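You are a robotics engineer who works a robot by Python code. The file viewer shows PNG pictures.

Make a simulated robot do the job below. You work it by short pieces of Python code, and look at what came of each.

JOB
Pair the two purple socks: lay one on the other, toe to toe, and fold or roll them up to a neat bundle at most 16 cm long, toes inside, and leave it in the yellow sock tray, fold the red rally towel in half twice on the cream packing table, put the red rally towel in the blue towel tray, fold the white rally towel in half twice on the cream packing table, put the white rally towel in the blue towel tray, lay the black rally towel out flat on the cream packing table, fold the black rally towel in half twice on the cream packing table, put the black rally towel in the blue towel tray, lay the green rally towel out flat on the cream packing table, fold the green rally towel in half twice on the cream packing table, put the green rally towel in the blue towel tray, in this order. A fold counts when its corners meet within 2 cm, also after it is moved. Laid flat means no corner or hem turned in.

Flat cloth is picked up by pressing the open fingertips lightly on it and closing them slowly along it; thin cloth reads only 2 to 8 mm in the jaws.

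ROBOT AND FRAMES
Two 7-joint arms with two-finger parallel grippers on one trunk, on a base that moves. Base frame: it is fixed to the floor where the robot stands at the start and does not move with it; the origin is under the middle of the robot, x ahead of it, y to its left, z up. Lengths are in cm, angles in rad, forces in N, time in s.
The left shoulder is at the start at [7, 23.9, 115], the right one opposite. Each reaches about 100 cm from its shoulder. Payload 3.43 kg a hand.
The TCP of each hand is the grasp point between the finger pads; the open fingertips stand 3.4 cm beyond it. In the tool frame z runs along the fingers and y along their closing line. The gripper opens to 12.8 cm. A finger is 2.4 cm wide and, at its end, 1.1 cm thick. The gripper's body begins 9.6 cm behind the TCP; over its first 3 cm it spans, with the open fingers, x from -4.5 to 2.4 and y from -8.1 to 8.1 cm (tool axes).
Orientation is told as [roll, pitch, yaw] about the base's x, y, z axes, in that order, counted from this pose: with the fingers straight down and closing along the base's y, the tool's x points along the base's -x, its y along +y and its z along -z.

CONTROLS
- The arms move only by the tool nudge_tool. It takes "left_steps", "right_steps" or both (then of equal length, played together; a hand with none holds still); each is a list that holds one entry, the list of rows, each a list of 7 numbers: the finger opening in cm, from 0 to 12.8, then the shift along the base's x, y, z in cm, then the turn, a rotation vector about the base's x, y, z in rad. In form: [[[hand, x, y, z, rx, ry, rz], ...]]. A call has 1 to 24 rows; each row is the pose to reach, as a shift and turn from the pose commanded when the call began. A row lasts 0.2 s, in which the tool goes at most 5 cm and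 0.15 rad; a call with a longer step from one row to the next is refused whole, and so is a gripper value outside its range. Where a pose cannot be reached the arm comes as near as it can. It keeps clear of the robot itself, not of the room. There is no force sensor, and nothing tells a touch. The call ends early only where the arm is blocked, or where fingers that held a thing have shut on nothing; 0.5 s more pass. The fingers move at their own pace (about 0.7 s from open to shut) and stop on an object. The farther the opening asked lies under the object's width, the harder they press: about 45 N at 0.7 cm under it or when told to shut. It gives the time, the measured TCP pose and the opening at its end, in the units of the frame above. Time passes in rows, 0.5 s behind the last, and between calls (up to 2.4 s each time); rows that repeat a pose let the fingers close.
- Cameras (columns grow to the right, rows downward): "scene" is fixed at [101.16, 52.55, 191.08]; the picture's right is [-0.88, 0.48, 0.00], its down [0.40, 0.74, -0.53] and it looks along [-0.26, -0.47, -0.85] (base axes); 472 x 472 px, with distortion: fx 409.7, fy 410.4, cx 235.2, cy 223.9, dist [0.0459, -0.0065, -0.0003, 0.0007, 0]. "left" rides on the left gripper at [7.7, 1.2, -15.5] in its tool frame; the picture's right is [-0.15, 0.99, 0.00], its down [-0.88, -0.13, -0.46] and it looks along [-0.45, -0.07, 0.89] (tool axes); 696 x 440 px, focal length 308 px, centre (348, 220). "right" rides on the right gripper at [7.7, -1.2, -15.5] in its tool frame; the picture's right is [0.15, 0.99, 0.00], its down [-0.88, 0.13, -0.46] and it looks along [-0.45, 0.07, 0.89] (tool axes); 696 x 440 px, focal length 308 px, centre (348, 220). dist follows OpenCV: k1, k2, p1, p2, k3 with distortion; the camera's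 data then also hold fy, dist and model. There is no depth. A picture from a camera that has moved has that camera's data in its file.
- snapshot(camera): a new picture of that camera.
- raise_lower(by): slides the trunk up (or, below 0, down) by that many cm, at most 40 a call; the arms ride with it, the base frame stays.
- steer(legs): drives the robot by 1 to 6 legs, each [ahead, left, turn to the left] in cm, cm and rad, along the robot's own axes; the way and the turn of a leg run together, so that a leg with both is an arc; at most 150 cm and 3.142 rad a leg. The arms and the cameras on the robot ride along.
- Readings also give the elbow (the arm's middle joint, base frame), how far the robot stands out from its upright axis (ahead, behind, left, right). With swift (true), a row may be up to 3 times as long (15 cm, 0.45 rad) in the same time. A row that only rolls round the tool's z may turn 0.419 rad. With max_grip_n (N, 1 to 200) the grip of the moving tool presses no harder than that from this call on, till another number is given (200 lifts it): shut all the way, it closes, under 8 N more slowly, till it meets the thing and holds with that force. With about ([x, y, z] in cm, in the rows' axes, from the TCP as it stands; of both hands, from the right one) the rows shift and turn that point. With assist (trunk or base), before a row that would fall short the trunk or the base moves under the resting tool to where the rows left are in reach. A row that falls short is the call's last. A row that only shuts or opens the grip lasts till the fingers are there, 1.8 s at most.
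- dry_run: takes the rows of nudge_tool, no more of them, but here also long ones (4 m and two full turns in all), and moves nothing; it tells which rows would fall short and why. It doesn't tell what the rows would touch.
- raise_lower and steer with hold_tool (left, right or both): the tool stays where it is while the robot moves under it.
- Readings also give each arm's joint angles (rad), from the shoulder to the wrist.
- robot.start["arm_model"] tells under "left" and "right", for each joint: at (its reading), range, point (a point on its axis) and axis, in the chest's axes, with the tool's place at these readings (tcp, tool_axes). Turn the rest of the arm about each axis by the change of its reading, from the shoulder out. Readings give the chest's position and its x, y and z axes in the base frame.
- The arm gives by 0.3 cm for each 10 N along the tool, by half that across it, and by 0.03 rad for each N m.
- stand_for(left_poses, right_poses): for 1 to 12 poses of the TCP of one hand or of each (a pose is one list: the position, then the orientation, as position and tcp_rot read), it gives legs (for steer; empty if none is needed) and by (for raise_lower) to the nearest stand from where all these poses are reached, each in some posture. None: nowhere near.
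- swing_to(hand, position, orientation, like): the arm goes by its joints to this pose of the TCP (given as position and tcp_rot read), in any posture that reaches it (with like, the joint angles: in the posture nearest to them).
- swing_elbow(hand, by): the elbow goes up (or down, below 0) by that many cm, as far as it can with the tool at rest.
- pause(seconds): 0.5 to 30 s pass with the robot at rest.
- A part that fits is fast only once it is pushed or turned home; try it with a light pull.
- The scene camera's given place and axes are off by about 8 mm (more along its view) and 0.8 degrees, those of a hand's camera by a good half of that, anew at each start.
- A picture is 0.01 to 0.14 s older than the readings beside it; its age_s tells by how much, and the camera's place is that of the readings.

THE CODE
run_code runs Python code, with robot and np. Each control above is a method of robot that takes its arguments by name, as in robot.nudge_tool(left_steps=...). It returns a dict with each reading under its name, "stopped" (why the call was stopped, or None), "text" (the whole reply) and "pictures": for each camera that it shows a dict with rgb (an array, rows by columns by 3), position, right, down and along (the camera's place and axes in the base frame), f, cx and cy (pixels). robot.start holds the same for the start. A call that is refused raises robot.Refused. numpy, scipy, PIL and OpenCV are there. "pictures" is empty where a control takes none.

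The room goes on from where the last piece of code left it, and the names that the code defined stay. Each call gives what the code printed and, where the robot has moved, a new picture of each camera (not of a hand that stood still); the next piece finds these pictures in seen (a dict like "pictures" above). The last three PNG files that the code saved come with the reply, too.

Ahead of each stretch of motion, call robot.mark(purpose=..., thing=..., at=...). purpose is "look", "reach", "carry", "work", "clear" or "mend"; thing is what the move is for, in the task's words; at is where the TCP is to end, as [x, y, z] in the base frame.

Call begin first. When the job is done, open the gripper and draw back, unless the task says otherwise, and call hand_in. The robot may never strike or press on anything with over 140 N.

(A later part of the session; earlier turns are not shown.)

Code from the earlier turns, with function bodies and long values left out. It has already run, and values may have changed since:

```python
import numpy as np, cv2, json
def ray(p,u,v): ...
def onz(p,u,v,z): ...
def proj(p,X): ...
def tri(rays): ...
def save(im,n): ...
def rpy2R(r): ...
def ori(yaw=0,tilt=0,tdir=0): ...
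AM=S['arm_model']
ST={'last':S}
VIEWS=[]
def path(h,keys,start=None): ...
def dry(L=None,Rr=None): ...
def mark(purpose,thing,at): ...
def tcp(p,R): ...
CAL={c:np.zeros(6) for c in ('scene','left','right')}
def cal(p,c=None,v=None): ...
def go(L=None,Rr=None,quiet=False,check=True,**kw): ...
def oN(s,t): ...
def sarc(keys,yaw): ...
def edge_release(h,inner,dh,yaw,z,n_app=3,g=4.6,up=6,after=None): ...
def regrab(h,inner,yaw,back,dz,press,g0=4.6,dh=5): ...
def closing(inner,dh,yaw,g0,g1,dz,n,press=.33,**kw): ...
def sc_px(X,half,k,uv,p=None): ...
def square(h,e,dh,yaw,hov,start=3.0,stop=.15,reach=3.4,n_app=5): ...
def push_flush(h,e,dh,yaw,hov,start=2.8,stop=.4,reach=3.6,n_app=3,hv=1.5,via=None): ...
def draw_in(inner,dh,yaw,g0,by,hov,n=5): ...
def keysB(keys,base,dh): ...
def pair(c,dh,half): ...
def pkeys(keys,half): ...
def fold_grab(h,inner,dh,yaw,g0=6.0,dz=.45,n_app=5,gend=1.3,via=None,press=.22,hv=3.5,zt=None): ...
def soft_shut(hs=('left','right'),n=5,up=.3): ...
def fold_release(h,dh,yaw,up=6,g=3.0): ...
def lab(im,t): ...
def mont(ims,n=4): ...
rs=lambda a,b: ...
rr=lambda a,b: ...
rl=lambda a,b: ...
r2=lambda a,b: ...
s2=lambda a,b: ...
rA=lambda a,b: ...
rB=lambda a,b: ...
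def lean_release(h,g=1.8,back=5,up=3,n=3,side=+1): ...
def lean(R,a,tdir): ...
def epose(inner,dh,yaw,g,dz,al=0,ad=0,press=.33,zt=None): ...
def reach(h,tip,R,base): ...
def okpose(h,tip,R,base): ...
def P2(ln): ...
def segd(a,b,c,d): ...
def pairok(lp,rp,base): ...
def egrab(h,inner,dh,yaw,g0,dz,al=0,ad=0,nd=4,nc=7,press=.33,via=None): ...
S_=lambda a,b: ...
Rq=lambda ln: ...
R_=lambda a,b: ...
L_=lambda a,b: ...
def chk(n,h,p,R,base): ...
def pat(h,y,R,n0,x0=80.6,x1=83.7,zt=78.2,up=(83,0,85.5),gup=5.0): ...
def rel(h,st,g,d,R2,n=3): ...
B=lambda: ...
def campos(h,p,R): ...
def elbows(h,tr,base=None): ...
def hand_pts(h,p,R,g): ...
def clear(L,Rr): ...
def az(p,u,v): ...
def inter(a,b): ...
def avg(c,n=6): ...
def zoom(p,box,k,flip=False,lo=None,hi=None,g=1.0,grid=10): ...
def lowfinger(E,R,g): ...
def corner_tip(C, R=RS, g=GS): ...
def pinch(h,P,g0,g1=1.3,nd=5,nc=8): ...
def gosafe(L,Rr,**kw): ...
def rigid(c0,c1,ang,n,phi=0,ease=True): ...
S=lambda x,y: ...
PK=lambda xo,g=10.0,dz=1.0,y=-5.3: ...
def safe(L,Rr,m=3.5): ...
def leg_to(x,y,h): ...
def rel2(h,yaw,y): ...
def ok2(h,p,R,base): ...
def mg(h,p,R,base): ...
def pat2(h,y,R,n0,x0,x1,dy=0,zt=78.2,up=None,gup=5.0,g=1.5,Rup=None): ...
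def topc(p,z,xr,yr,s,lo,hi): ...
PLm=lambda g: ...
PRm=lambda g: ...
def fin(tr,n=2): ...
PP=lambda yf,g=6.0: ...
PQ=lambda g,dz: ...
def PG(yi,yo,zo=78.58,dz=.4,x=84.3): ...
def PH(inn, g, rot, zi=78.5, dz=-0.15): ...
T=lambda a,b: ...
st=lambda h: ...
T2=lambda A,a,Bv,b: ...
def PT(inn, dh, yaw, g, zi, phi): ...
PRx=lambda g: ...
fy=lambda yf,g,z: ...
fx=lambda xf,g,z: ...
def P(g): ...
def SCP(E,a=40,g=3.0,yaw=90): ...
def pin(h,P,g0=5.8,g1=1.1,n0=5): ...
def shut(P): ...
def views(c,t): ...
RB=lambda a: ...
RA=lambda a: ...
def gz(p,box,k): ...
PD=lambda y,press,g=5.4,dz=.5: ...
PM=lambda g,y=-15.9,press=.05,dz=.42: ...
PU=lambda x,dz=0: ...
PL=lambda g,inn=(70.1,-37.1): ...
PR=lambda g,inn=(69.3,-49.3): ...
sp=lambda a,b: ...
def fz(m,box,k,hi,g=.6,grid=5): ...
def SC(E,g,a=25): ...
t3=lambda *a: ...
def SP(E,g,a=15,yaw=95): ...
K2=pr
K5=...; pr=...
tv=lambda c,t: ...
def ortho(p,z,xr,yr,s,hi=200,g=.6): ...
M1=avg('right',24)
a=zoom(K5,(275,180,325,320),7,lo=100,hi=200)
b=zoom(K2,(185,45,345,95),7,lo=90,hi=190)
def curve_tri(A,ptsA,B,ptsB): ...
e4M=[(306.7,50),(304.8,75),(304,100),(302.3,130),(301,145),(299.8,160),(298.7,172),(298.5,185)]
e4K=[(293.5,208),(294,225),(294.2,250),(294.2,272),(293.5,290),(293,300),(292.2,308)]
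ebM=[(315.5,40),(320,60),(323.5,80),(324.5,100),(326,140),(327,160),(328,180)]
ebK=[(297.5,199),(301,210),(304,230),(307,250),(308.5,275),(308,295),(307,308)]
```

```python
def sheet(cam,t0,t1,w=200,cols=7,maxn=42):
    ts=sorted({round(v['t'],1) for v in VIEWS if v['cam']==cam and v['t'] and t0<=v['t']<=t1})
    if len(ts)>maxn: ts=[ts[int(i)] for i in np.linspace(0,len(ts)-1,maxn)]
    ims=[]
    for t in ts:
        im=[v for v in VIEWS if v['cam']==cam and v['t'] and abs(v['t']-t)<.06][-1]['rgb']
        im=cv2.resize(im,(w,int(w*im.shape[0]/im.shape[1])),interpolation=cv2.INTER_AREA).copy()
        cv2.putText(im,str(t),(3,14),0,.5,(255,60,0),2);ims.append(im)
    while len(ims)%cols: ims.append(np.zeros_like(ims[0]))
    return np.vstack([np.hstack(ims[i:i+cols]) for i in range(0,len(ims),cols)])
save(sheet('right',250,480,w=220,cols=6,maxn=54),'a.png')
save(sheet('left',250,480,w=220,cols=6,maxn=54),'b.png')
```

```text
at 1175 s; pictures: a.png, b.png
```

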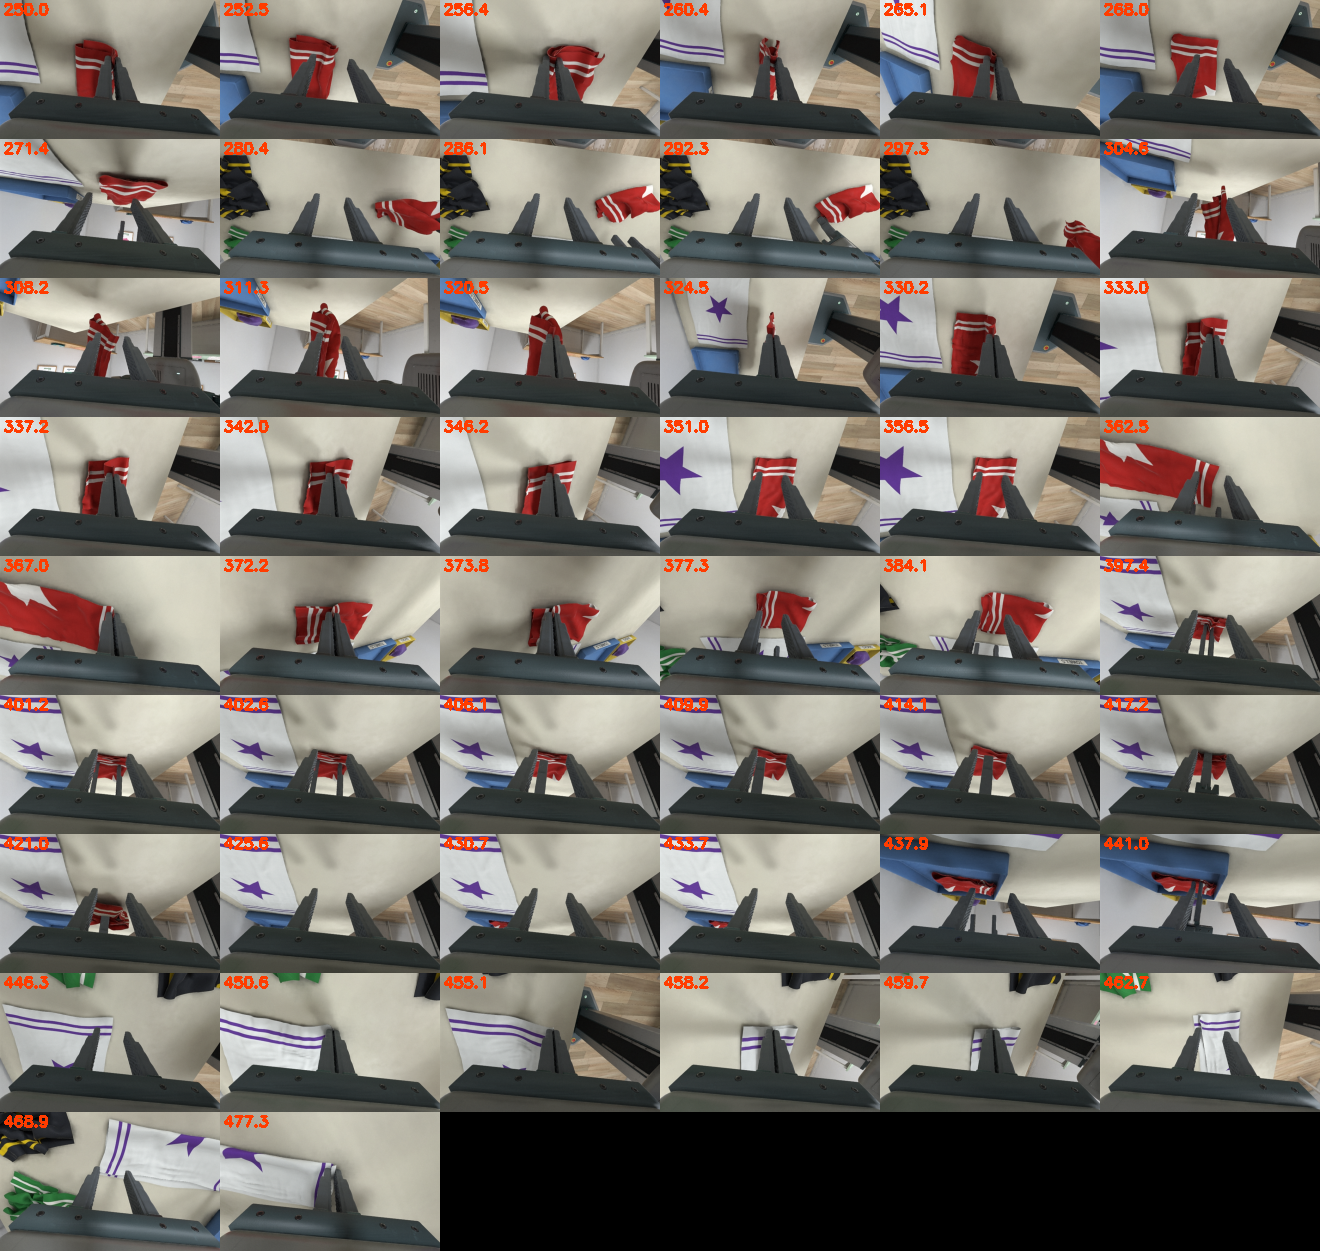

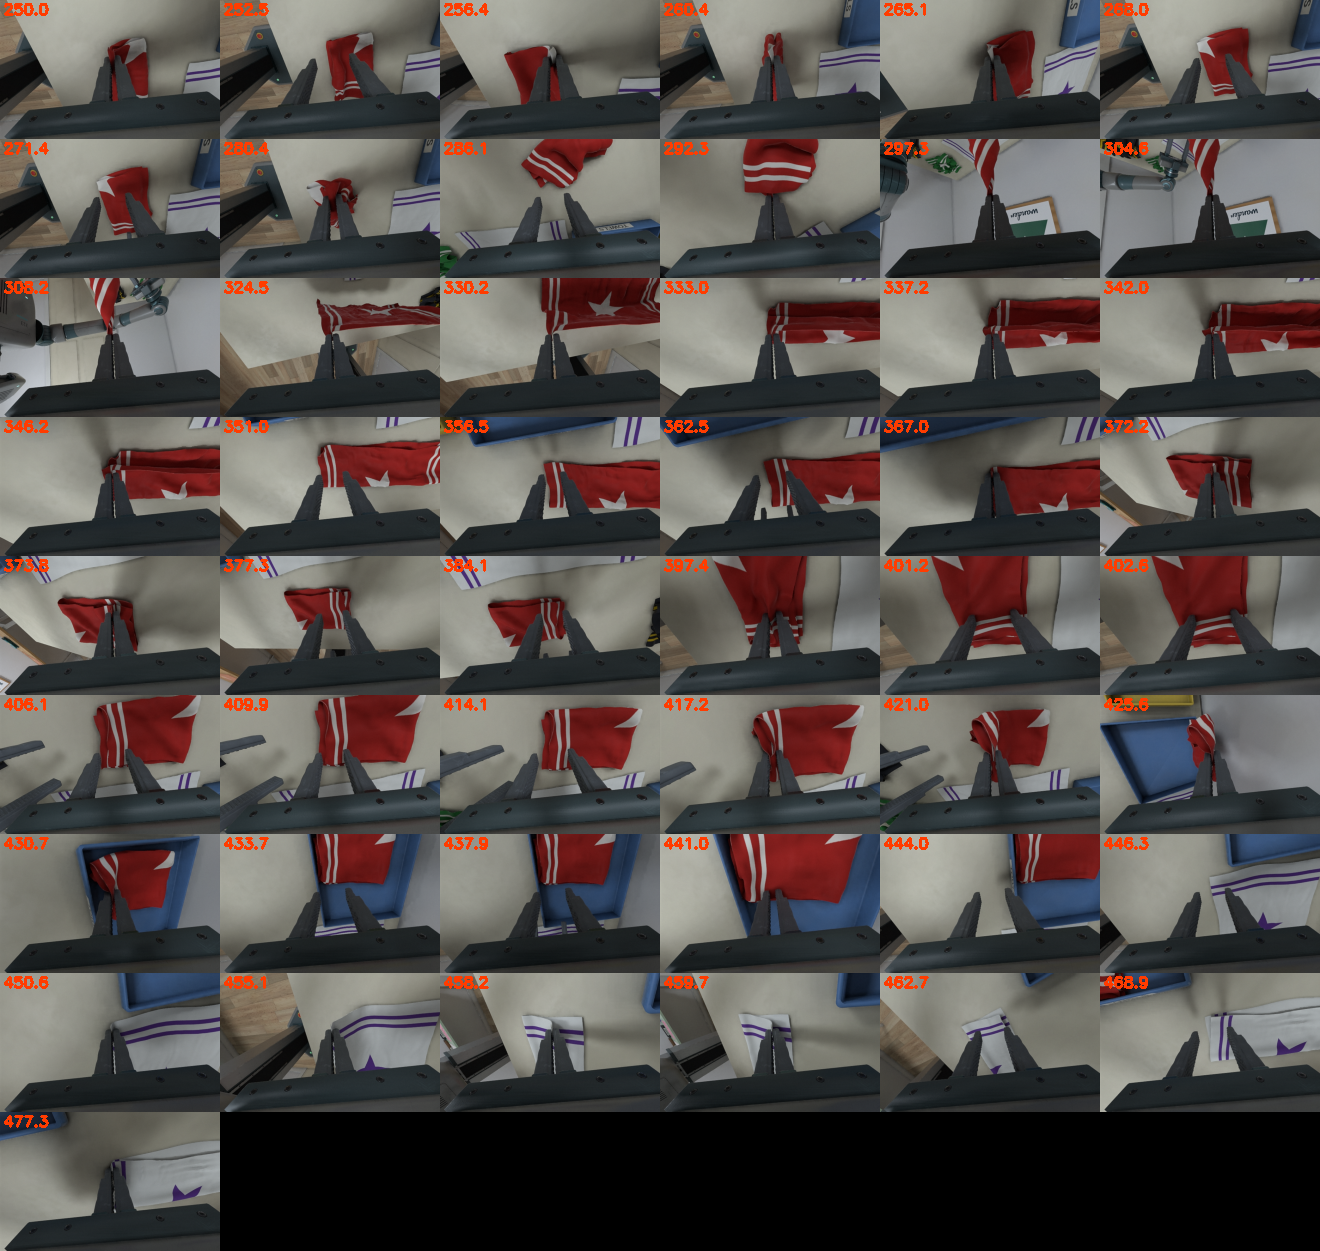

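```python
save(sheet('right',480,600,w=260,cols=5,maxn=35),'a.png')
save(sheet('left',480,600,w=260,cols=5,maxn=35),'b.png')
```

```text
at 1175 s; pictures: a.png, b.png
```

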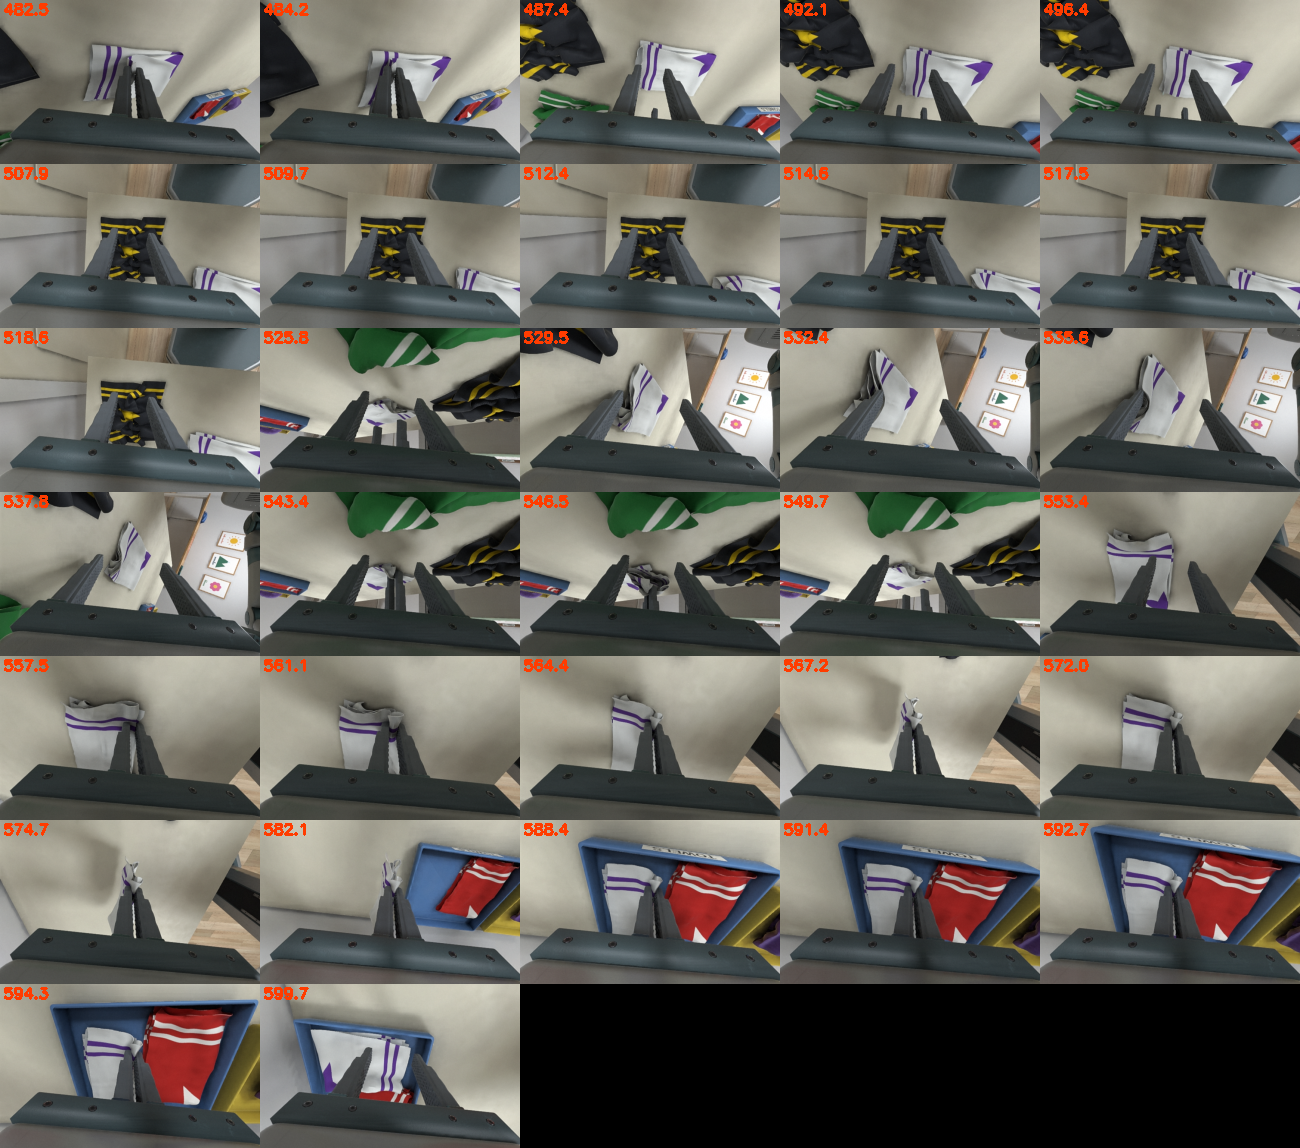

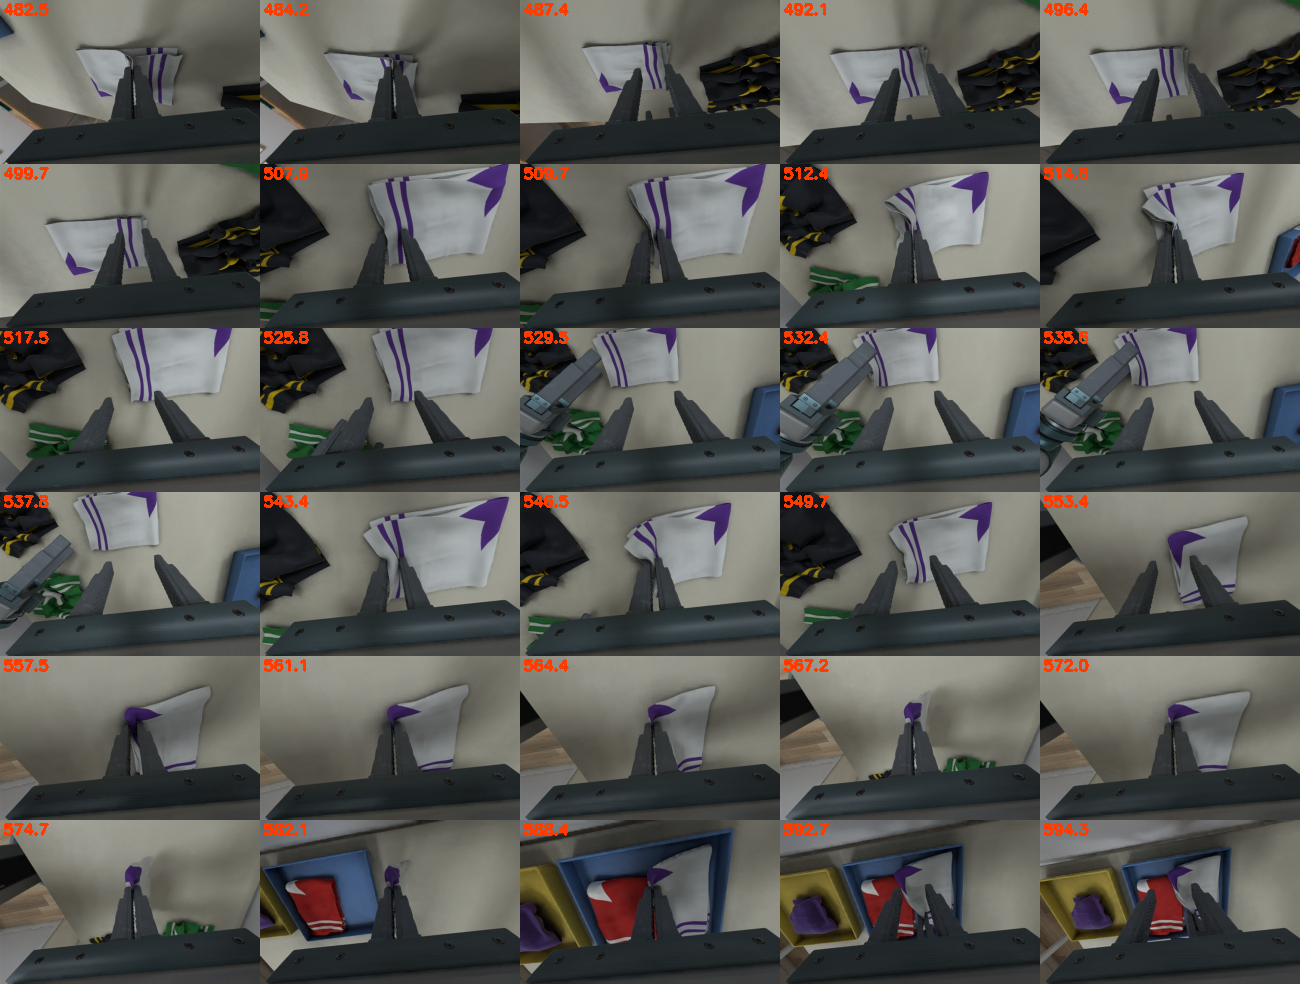

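```python
W0=views('right',599.7);print(np.round(W0['position'],1))
save(zoom(W0,(90,90,440,220),3.6,lo=40,hi=200),'a.png')
save(ortho(W0,79.1,(90,119),(-11,8),34,hi=200,g=1.2),'b.png')
save(sheet('right',600,660,w=260,cols=5,maxn=20),'c.png')
```

```text
[ 98.  -12.3 102.9]
at 1175 s; pictures: a.png, b.png, c.png
```

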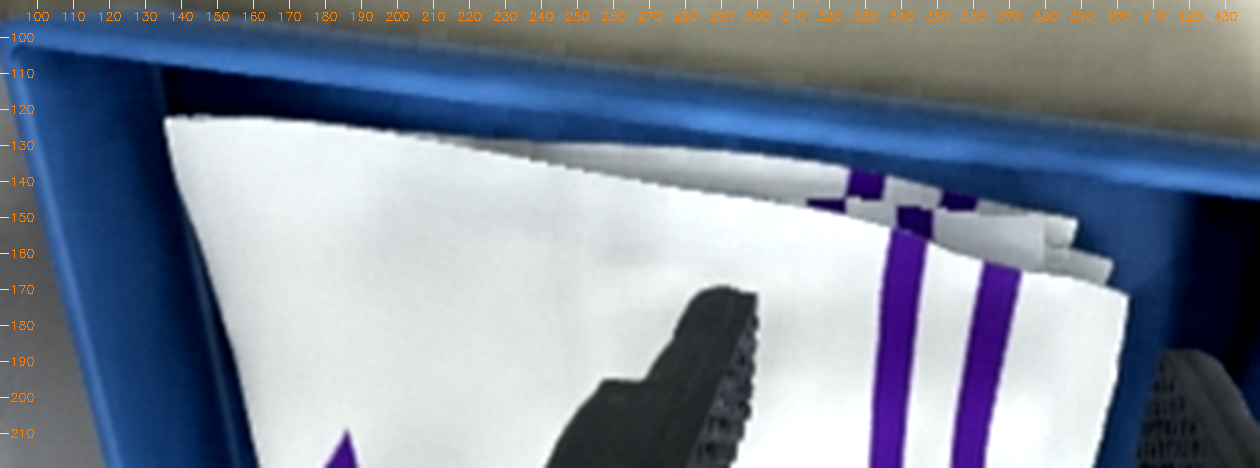

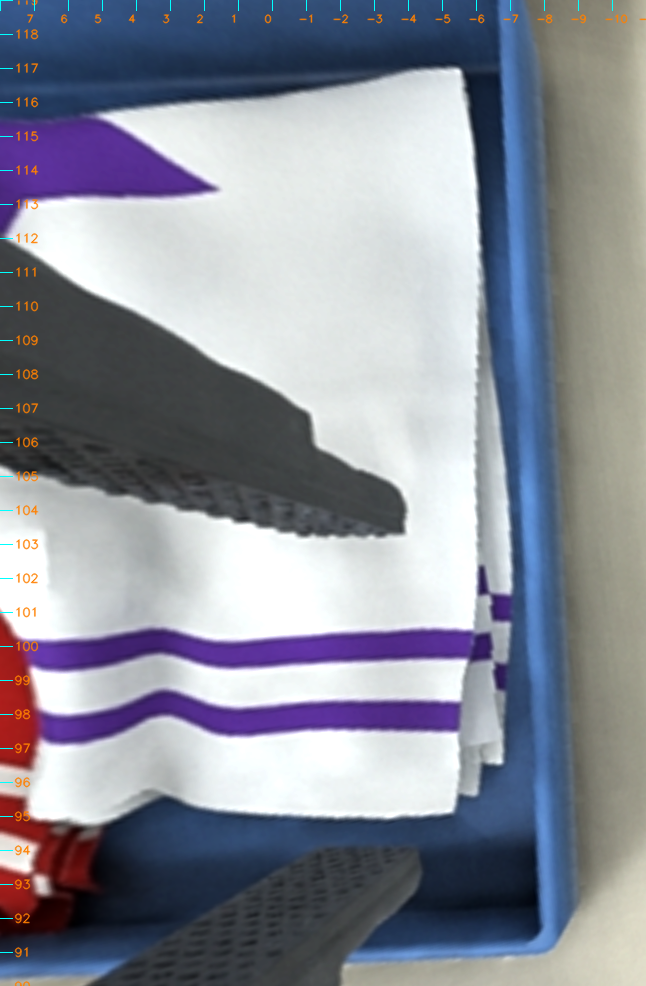

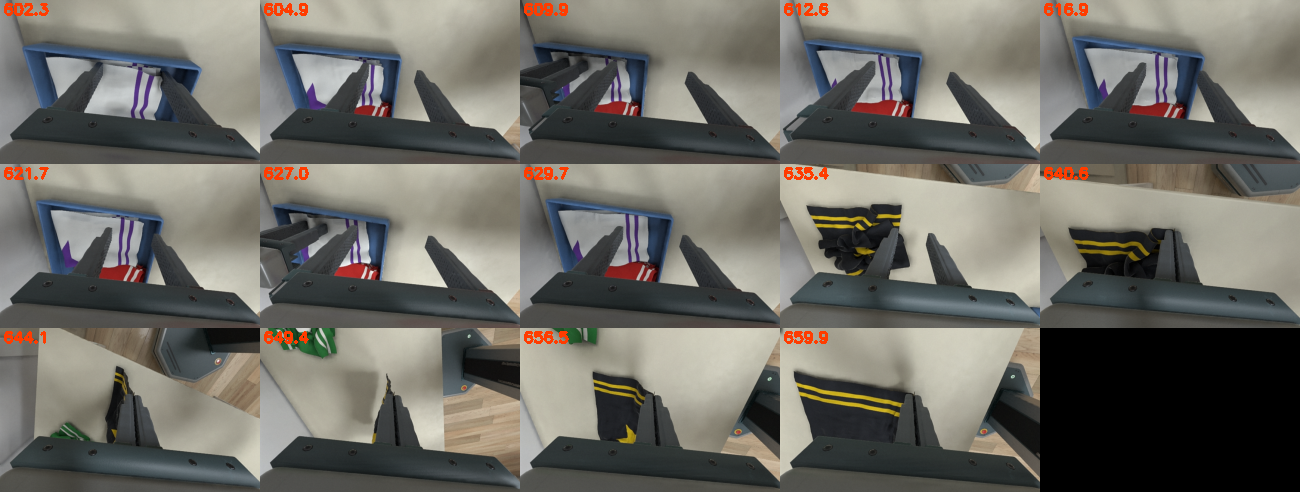

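```python
W1=views('right',629.7);W2=views('right',468.9);W3=views('right',621.7)
print(np.round(W1['position'],1),np.round(W2['position'],1))
save(np.vstack([zoom(W1,(90,90,440,190),3.6,lo=40,hi=200),zoom(W3,(90,90,440,190),3.6,lo=40,hi=200)]),'a.png')
save(zoom(W2,(300,0,696,300),3,lo=100,hi=220),'b.png')
W4=views('left',468.9);save(zoom(W4,(300,0,696,300),3,lo=60,hi=170),'c.png')
```

```text
[ 94.6 -13.5 105.4] [ 73.5 -51.2 104.8]
at 1175 s; pictures: a.png, b.png, c.png
```

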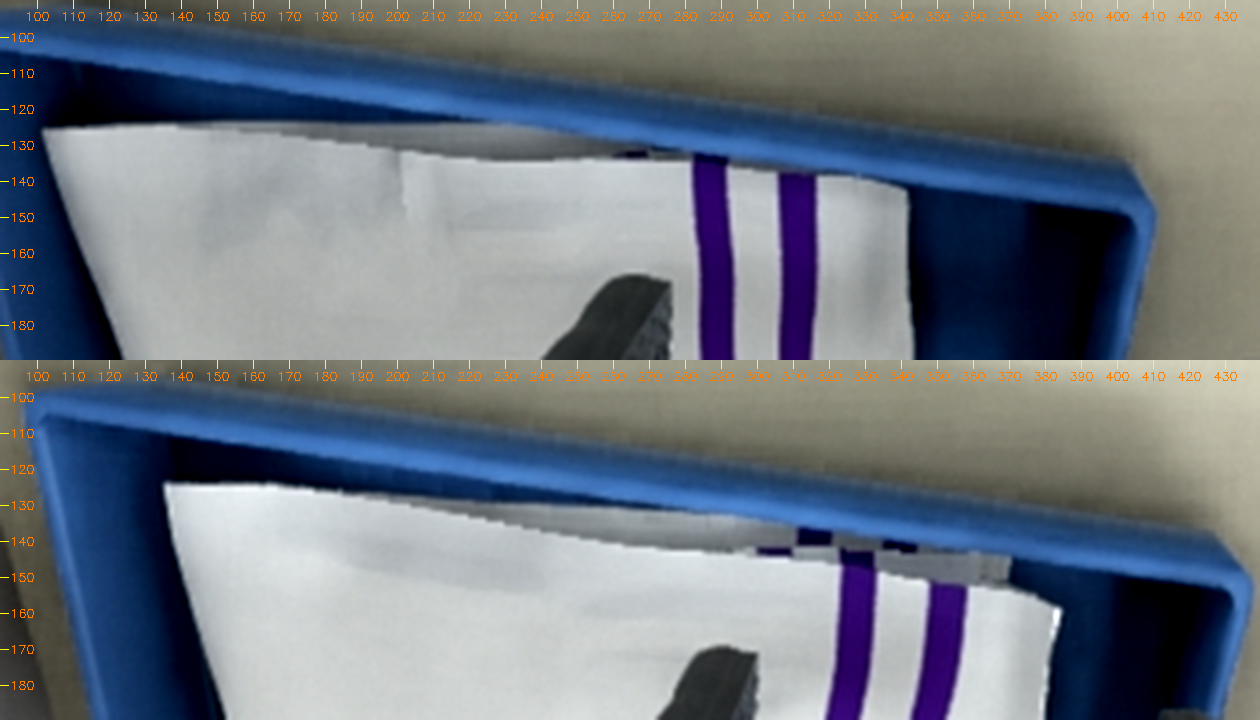

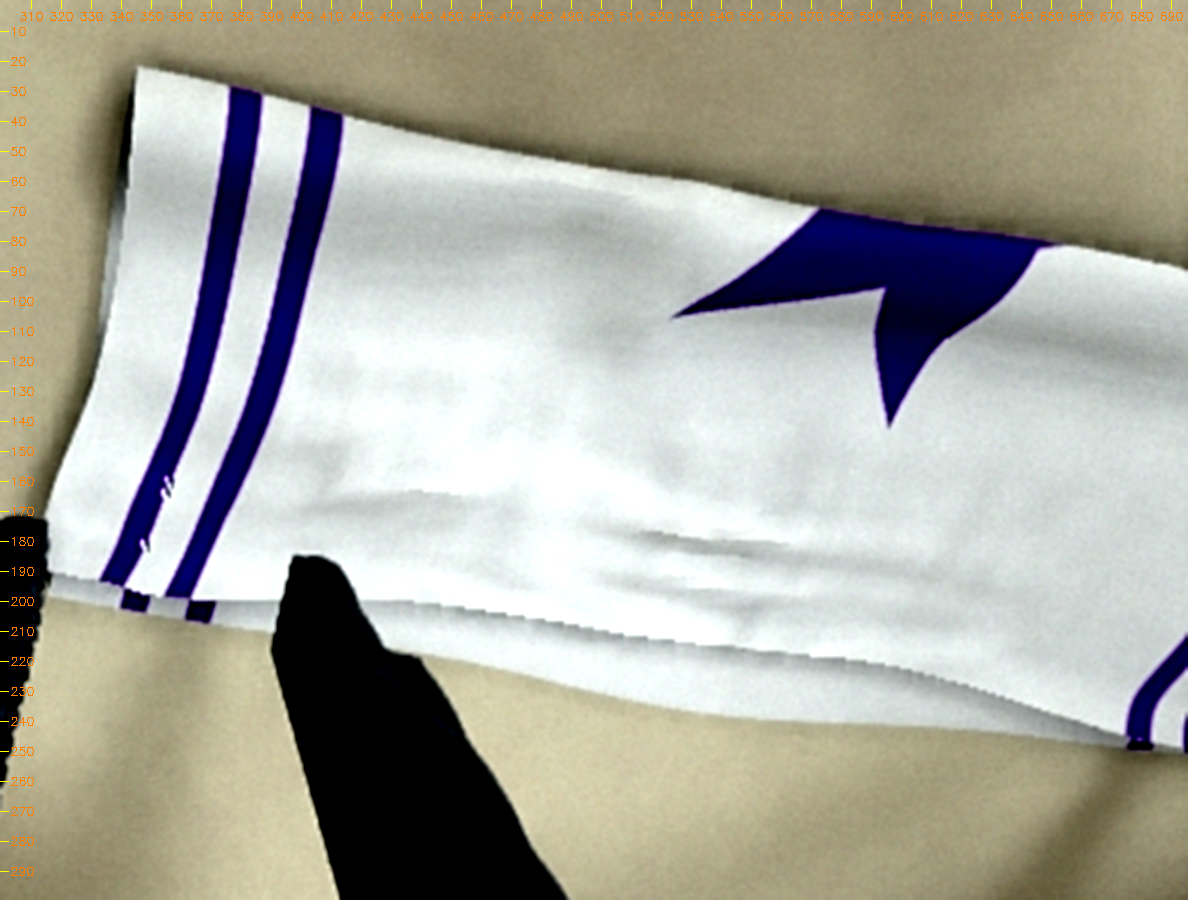

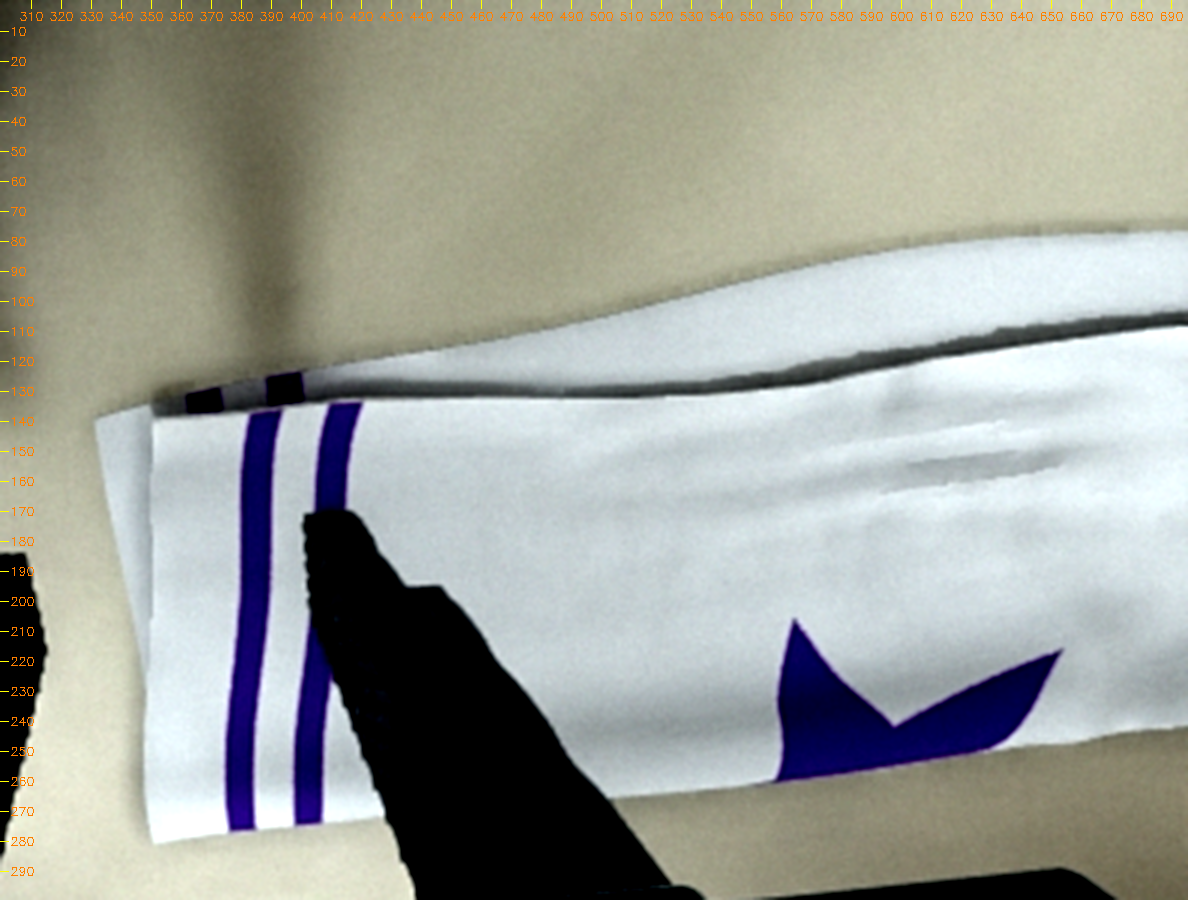

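```python
print('wall',[onz(M1,u,v,78).round(1) for u,v in ((10,349),(270,272),(400,243))])
for yw in (-90,90):
    Rr=path('right',[(7,(109.5,-5.65,87),ori(yw/2,14,90),6),(7,(109.7,-5.65,84),ori(yw),3.2),(5,(109.7,-5.65,78.8),None,None)])
    d=dry(None,Rr)
print(AM['right']['range'])
```

```text
wall [array([122.7, -27.1,  78. ]), array([121.3,  -7.6,  78. ]), array([121.5,  10.8,  78. ])]
dry 19 {'right': (np.float64(1.27), 0.121)} every row is in reach
dry 19 {'right': (np.float64(1.27), 0.121)} every row is in reach
[[-1.15192, 2.96706], [-0.40143, 2.56563], [-2.56563, 2.56563], [0.03491, 2.51327], [-2.86234, 2.86234], [-2.00713, 2.00713], [-3.00197, 3.00197]]
at 1175 s; pictures: scene
```

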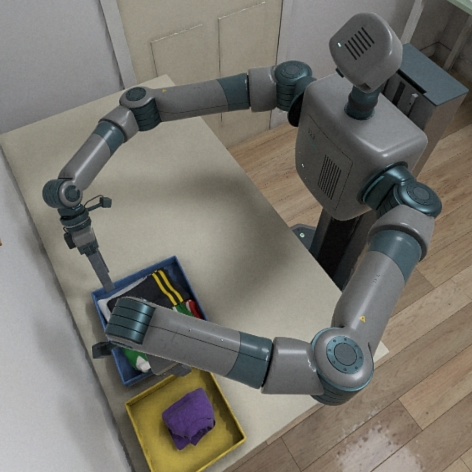

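```python
Rr=path('right',[(7,(109.3,-5.8,86.6),ori(-45,15,90),5.5),(7,(109.6,-5.65,83.6),ori(-90),3.2)])
print(min(p[2]-abs(R[2,1])*(g/2+1.1)-abs(R[2,0])*1.2 for p,R,g in Rr))
mark('mend','white rally towel',tcp((109.6,-5.65,78.8),ori(-90)))
go(None,Rr)
M2=avg('right',16)
print(np.round(M2['position'],2))
save(cv2.resize(M2['rgb'],None,fx=1.6,fy=1.6,interpolation=cv2.INTER_CUBIC),'a.png')
print(proj(M2,[[110,-5.9,79.3],[100,-6.5,79.5],[113.4,-5.8,80.8],[93.4,-6.5,79]]))
```

```text
83.60000000000001
t 1178.4 stopped None base [34.02, 0.58, -0.002] chest z 114.54
  left tip [100.01  24.2   98.92] err [ 0.02  0.21 -0.08] [-0.002  0.003 -0.001] grip 7.95 q [ 1.77  0.58 -1.61  1.34  1.84 -1.8  -2.35] elb [77.9, 45.2, 121.9]
  right tip [109.62  -5.53  83.56] err [ 0.03  0.13 -0.04] [-0.002  0.003 -0.   ] grip 3.3 q [ 1.62  0.16 -1.81  0.98  1.74 -1.4   2.37] elb [83.6, -27.2, 116.0]
[108.57   2.26 102.52]
[[351.88514549 179.08285014]
 [223.28981615 169.14380294]
 [396.71851559 190.8795918 ]
 [139.35534858 155.04991367]]
at 1178 s; pictures: scene, right, a.png
```

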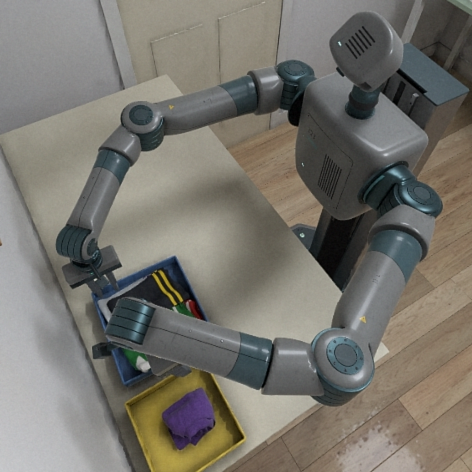

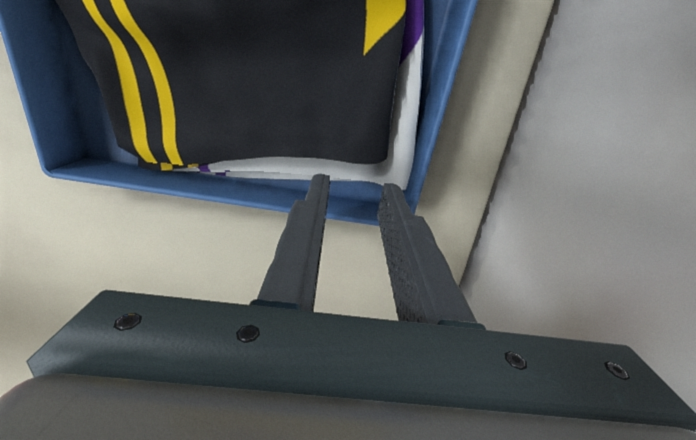

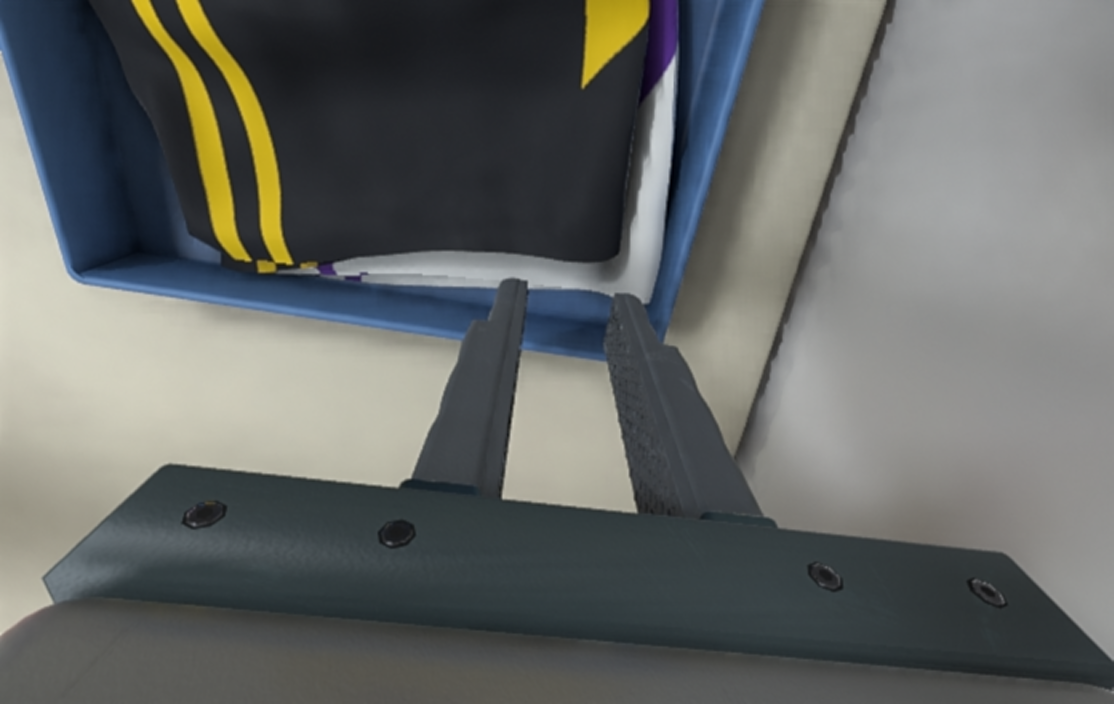

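```python
save(zoom(M2,(280,140,450,240),7,lo=20,hi=190),'a.png')
save(zoom(M2,(110,135,250,195),8,lo=20,hi=190,g=.7),'b.png')
def ony(p,u,v,y):
    o,d=ray(p,u,v);return (o+d*(y-o[1])/d[1]).round(2)
for px in [(329,175),(314,174),(304,200),(294,201),(384,183),(399,184),(415,215),(424,217)]:
    print(px,ony(M2,*px,-4.4))
```

```text
(329, 175) [108.24  -4.4   83.41]
(314, 174) [107.28  -4.4   83.63]
(304, 200) [107.19  -4.4   87.83]
(294, 201) [106.72  -4.4   88.12]
(384, 183) [111.87  -4.4   83.44]
(399, 184) [112.91  -4.4   83.22]
(415, 215) [113.1   -4.4   87.81]
(424, 217) [113.57  -4.4   87.91]
at 1178 s; pictures: a.png, b.png
```

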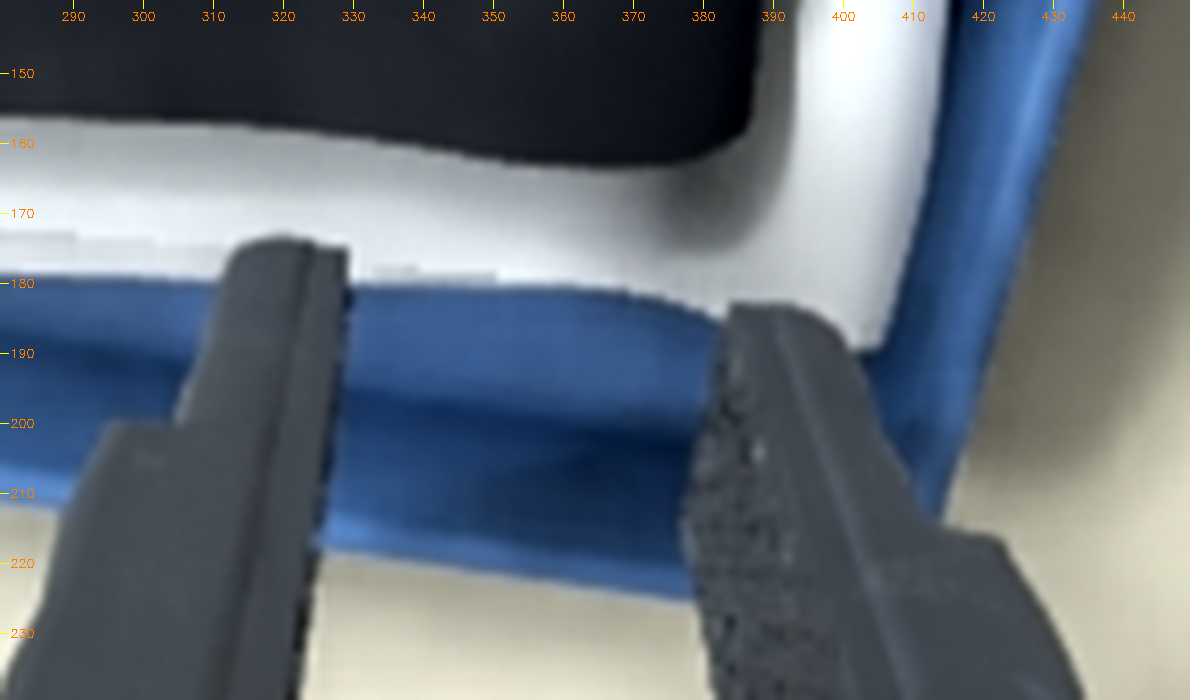

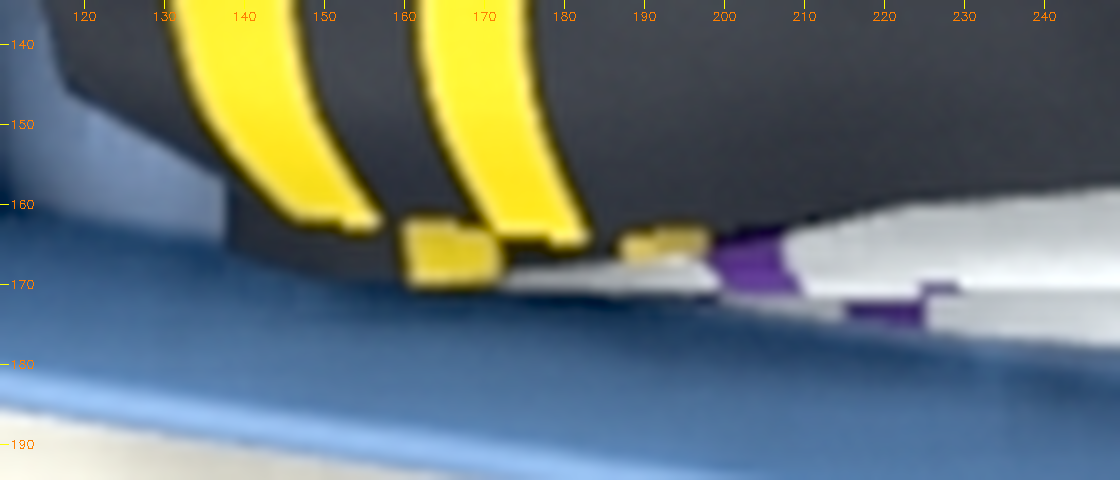

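```python
print(CAL)
r=ST['last'];R=rpy2R(r['right_tcp_rot']);P=np.array(r['right_position'])
print('cam in tool',R.T@(np.array(M2['position'])-P))
Mc=cal(M2)
for q in (M2,Mc):
    print([ony(q,*px,-4.4) for px in [(329,175),(384,183)]])
print(np.round(K5['position'],2),np.round(pr['position'],2))
```

```text
{'scene': array([-0.11315353, -0.44722533,  0.1779733 ,  0.00331623,  0.00527265,  0.00378784]), 'left': array([-0.41270384,  0.17168864,  0.41381174,  0.00340442, -0.00139366, -0.00056016]), 'right': array([-0.23776413,  0.15209586,  0.17582853, -0.00160066,  0.0006399 ,  0.00316854])}
cam in tool [  7.74864841  -1.10830629 -15.5722736 ]
[array([108.24,  -4.4 ,  83.41]), array([111.87,  -4.4 ,  83.44])]
[array([108.07,  -4.4 ,  84.11]), array([111.55,  -4.4 ,  84.17])]
[ 87.02  -1.38 105.05] [ 87.02  -1.38 105.05]
at 1178 s; pictures: none, as the robot has not moved
```

```python
M1=cal(M1);M2=cal(M2)
r0=[v for v in VIEWS if v['cam']=='right' and v['t'] and abs(v['t']-1172)<.3][-1];print(np.round(r0['position'],2),np.round(cal(r0)['position'],2),np.round(K5['position'],2))
e4N=[(210,170.5),(230,171),(260,172),(290,173.3),(320,176),(345,178.5),(365,181),(382,185),(404,189)]
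for o in curve_tri(M1,e4M+[(300,193),(302,202),(304,212)],M2,e4N): print('L4',o)
for o in curve_tri(M1,e4M,K5,e4K): print('L4 K5',o)
ebN=[(208,163),(222,160),(250,158),(280,156),(310,157),(335,160),(360,163.5),(378,163),(386,158)]
for o in curve_tri(M1,[(320,40),(323,70),(325,100),(329,140),(331,165),(330,193)],M2,ebN): print('blk top',o)
for o in curve_tri(M1,ebM,M2,ebN): print('blk sil',o)
for v,u in ((20,310.5),(100,302.5),(170,295.5),(220,290.5)): print('rim',onz(M1,u,v,82.3).round(2))
print('rim outer M2',[onz(M2,u,v,82.3).round(2) for u,v in ((150,189.5),(280,212),(330,218.5),(375,225),(416,200),(424,170),(435,140))])
print('floor junction',[onz(M2,u,v,78.4).round(2) for u,v in ((150,169),(280,188),(330,195.5),(375,200))])
print('L1 edge',[onz(M2,u,v,78.55).round(2) for u,v in ((230,176),(280,179),(330,180),(360,180.5))])
```

```text
[ 86.77  -1.17 105.12] [ 87.02  -1.38 105.05] [ 87.02  -1.38 105.05]
L4 ((306.7, 50), array([100.71,  -6.57,  80.05]), 0.01)
L4 ((304.8, 75), array([102.36,  -6.47,  79.83]), 0.0)
L4 ((304, 100), array([104.12,  -6.32,  79.72]), 0.0)
L4 ((302.3, 130), array([106.42,  -6.21,  79.6 ]), 0.01)
L4 ((301, 145), array([107.68,  -6.18,  79.51]), 0.0)
L4 ((299.8, 160), array([108.98,  -6.15,  79.45]), 0.0)
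L4 ((298.7, 172), array([110.09,  -6.14,  79.4 ]), 0.0)
L4 ((298.5, 185), array([111.24,  -6.12,  79.53]), 0.01)
L4 ((300, 193), array([111.88,  -6.08,  79.84]), 0.0)
L4 ((302, 202), array([112.6 ,  -5.99,  80.21]), 0.0)
L4 ((304, 212), array([113.43,  -5.9 ,  80.58]), 0.0)
L4 K5 ((306.7, 50), array([100.72,  -6.35,  79.59]), 0.0)
L4 K5 ((304.8, 75), array([102.38,  -6.26,  79.42]), 0.0)
L4 K5 ((304, 100), array([104.16,  -6.14,  79.34]), 0.01)
L4 K5 ((302.3, 130), array([106.52,  -6.02,  79.22]), 0.0)
L4 K5 ((301, 145), array([107.8 ,  -5.98,  79.11]), 0.0)
L4 K5 ((299.8, 160), array([109.13,  -5.95,  79.04]), 0.0)
L4 K5 ((298.7, 172), array([110.25,  -5.93,  78.97]), 0.0)
L4 K5 ((298.5, 185), array([111.45,  -5.89,  79.06]), 0.0)
blk top ((320, 40), array([99.97, -5.76, 80.35]), 0.0)
blk top ((323, 70), array([101.84,  -5.31,  80.4 ]), 0.0)
blk top ((325, 100), array([103.9 ,  -4.87,  80.4 ]), 0.0)
blk top ((329, 140), array([106.9 ,  -4.38,  80.89]), 0.0)
blk top ((331, 165), array([108.86,  -4.2 ,  81.38]), 0.0)
blk top ((330, 193), array([111.48,  -3.88,  81.3 ]), 0.0)
blk sil ((315.5, 40), array([99.99, -5.86, 79.88]), 0.01)
blk sil ((320, 60), array([101.21,  -5.51,  80.18]), 0.01)
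blk sil ((323.5, 80), array([102.51,  -5.17,  80.38]), 0.0)
blk sil ((324.5, 100), array([103.9 ,  -4.88,  80.36]), 0.01)
blk sil ((326, 140), array([106.98,  -4.47,  80.57]), 0.0)
blk sil ((327, 160), array([108.59,  -4.35,  80.89]), 0.0)
blk sil ((328, 180), array([110.26,  -4.21,  81.23]), 0.0)
rim [99.11 -7.57 82.3 ]
rim [103.78  -7.7   82.3 ]
rim [108.78  -7.85  82.3 ]
rim [113.04  -7.97  82.3 ]
rim outer M2 [array([95.76, -7.9 , 82.3 ]), array([104.85,  -8.34,  82.3 ]), array([108.5 ,  -8.34,  82.3 ]), array([111.87,  -8.39,  82.3 ]), array([114.38,  -5.99,  82.3 ]), array([114.38,  -3.75,  82.3 ]), array([114.57,  -1.68,  82.3 ])]
floor junction [array([93.58, -7.99, 78.4 ]), array([104.07,  -8.11,  78.4 ]), array([108.27,  -8.18,  78.4 ]), array([112.1 ,  -8.04,  78.4 ])]
L1 edge [array([100.03,  -7.59,  78.55]), array([104.06,  -7.26,  78.55]), array([108.11,  -6.76,  78.55]), array([110.55,  -6.45,  78.55])]
at 1178 s; pictures: none, as the robot has not moved
```

```python
Rr=path('right',[(2,(109.4,-5.95,82.0),None,None),(4,(109.4,-5.95,79.1),None,None),(2,(109.4,-5.95,78.75),None,None)])
go(None,Rr)
M3=cal(avg('right',12))
save(cv2.resize(M3['rgb'],None,fx=1.6,fy=1.6,interpolation=cv2.INTER_CUBIC),'a.png')
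save(zoom(M3,(280,120,450,240),7,lo=20,hi=190),'b.png')
def strip(p,z=79.7): return ortho(p,z,(91,106),(-9,-3),60,hi=190,g=.7)
save(np.hstack([strip(M2),strip(M3)]),'c.png')
```

```text
t 1180.3 stopped None base [34.02, 0.58, -0.002] chest z 114.55
  left tip [99.97 24.2  98.96] err [-0.02  0.21 -0.04] [-0.002  0.003 -0.001] grip 7.95 q [ 1.77  0.58 -1.61  1.34  1.84 -1.8  -2.35] elb [78.0, 45.2, 121.9]
  right tip [109.43  -5.77  78.88] err [0.05 0.19 0.13] [-0.002  0.005  0.002] grip 3.21 q [ 1.55  0.16 -1.82  0.96  1.7  -1.36  2.36] elb [83.6, -27.0, 113.0]
at 1180 s; pictures: scene, right, a.png, b.png, c.png
```

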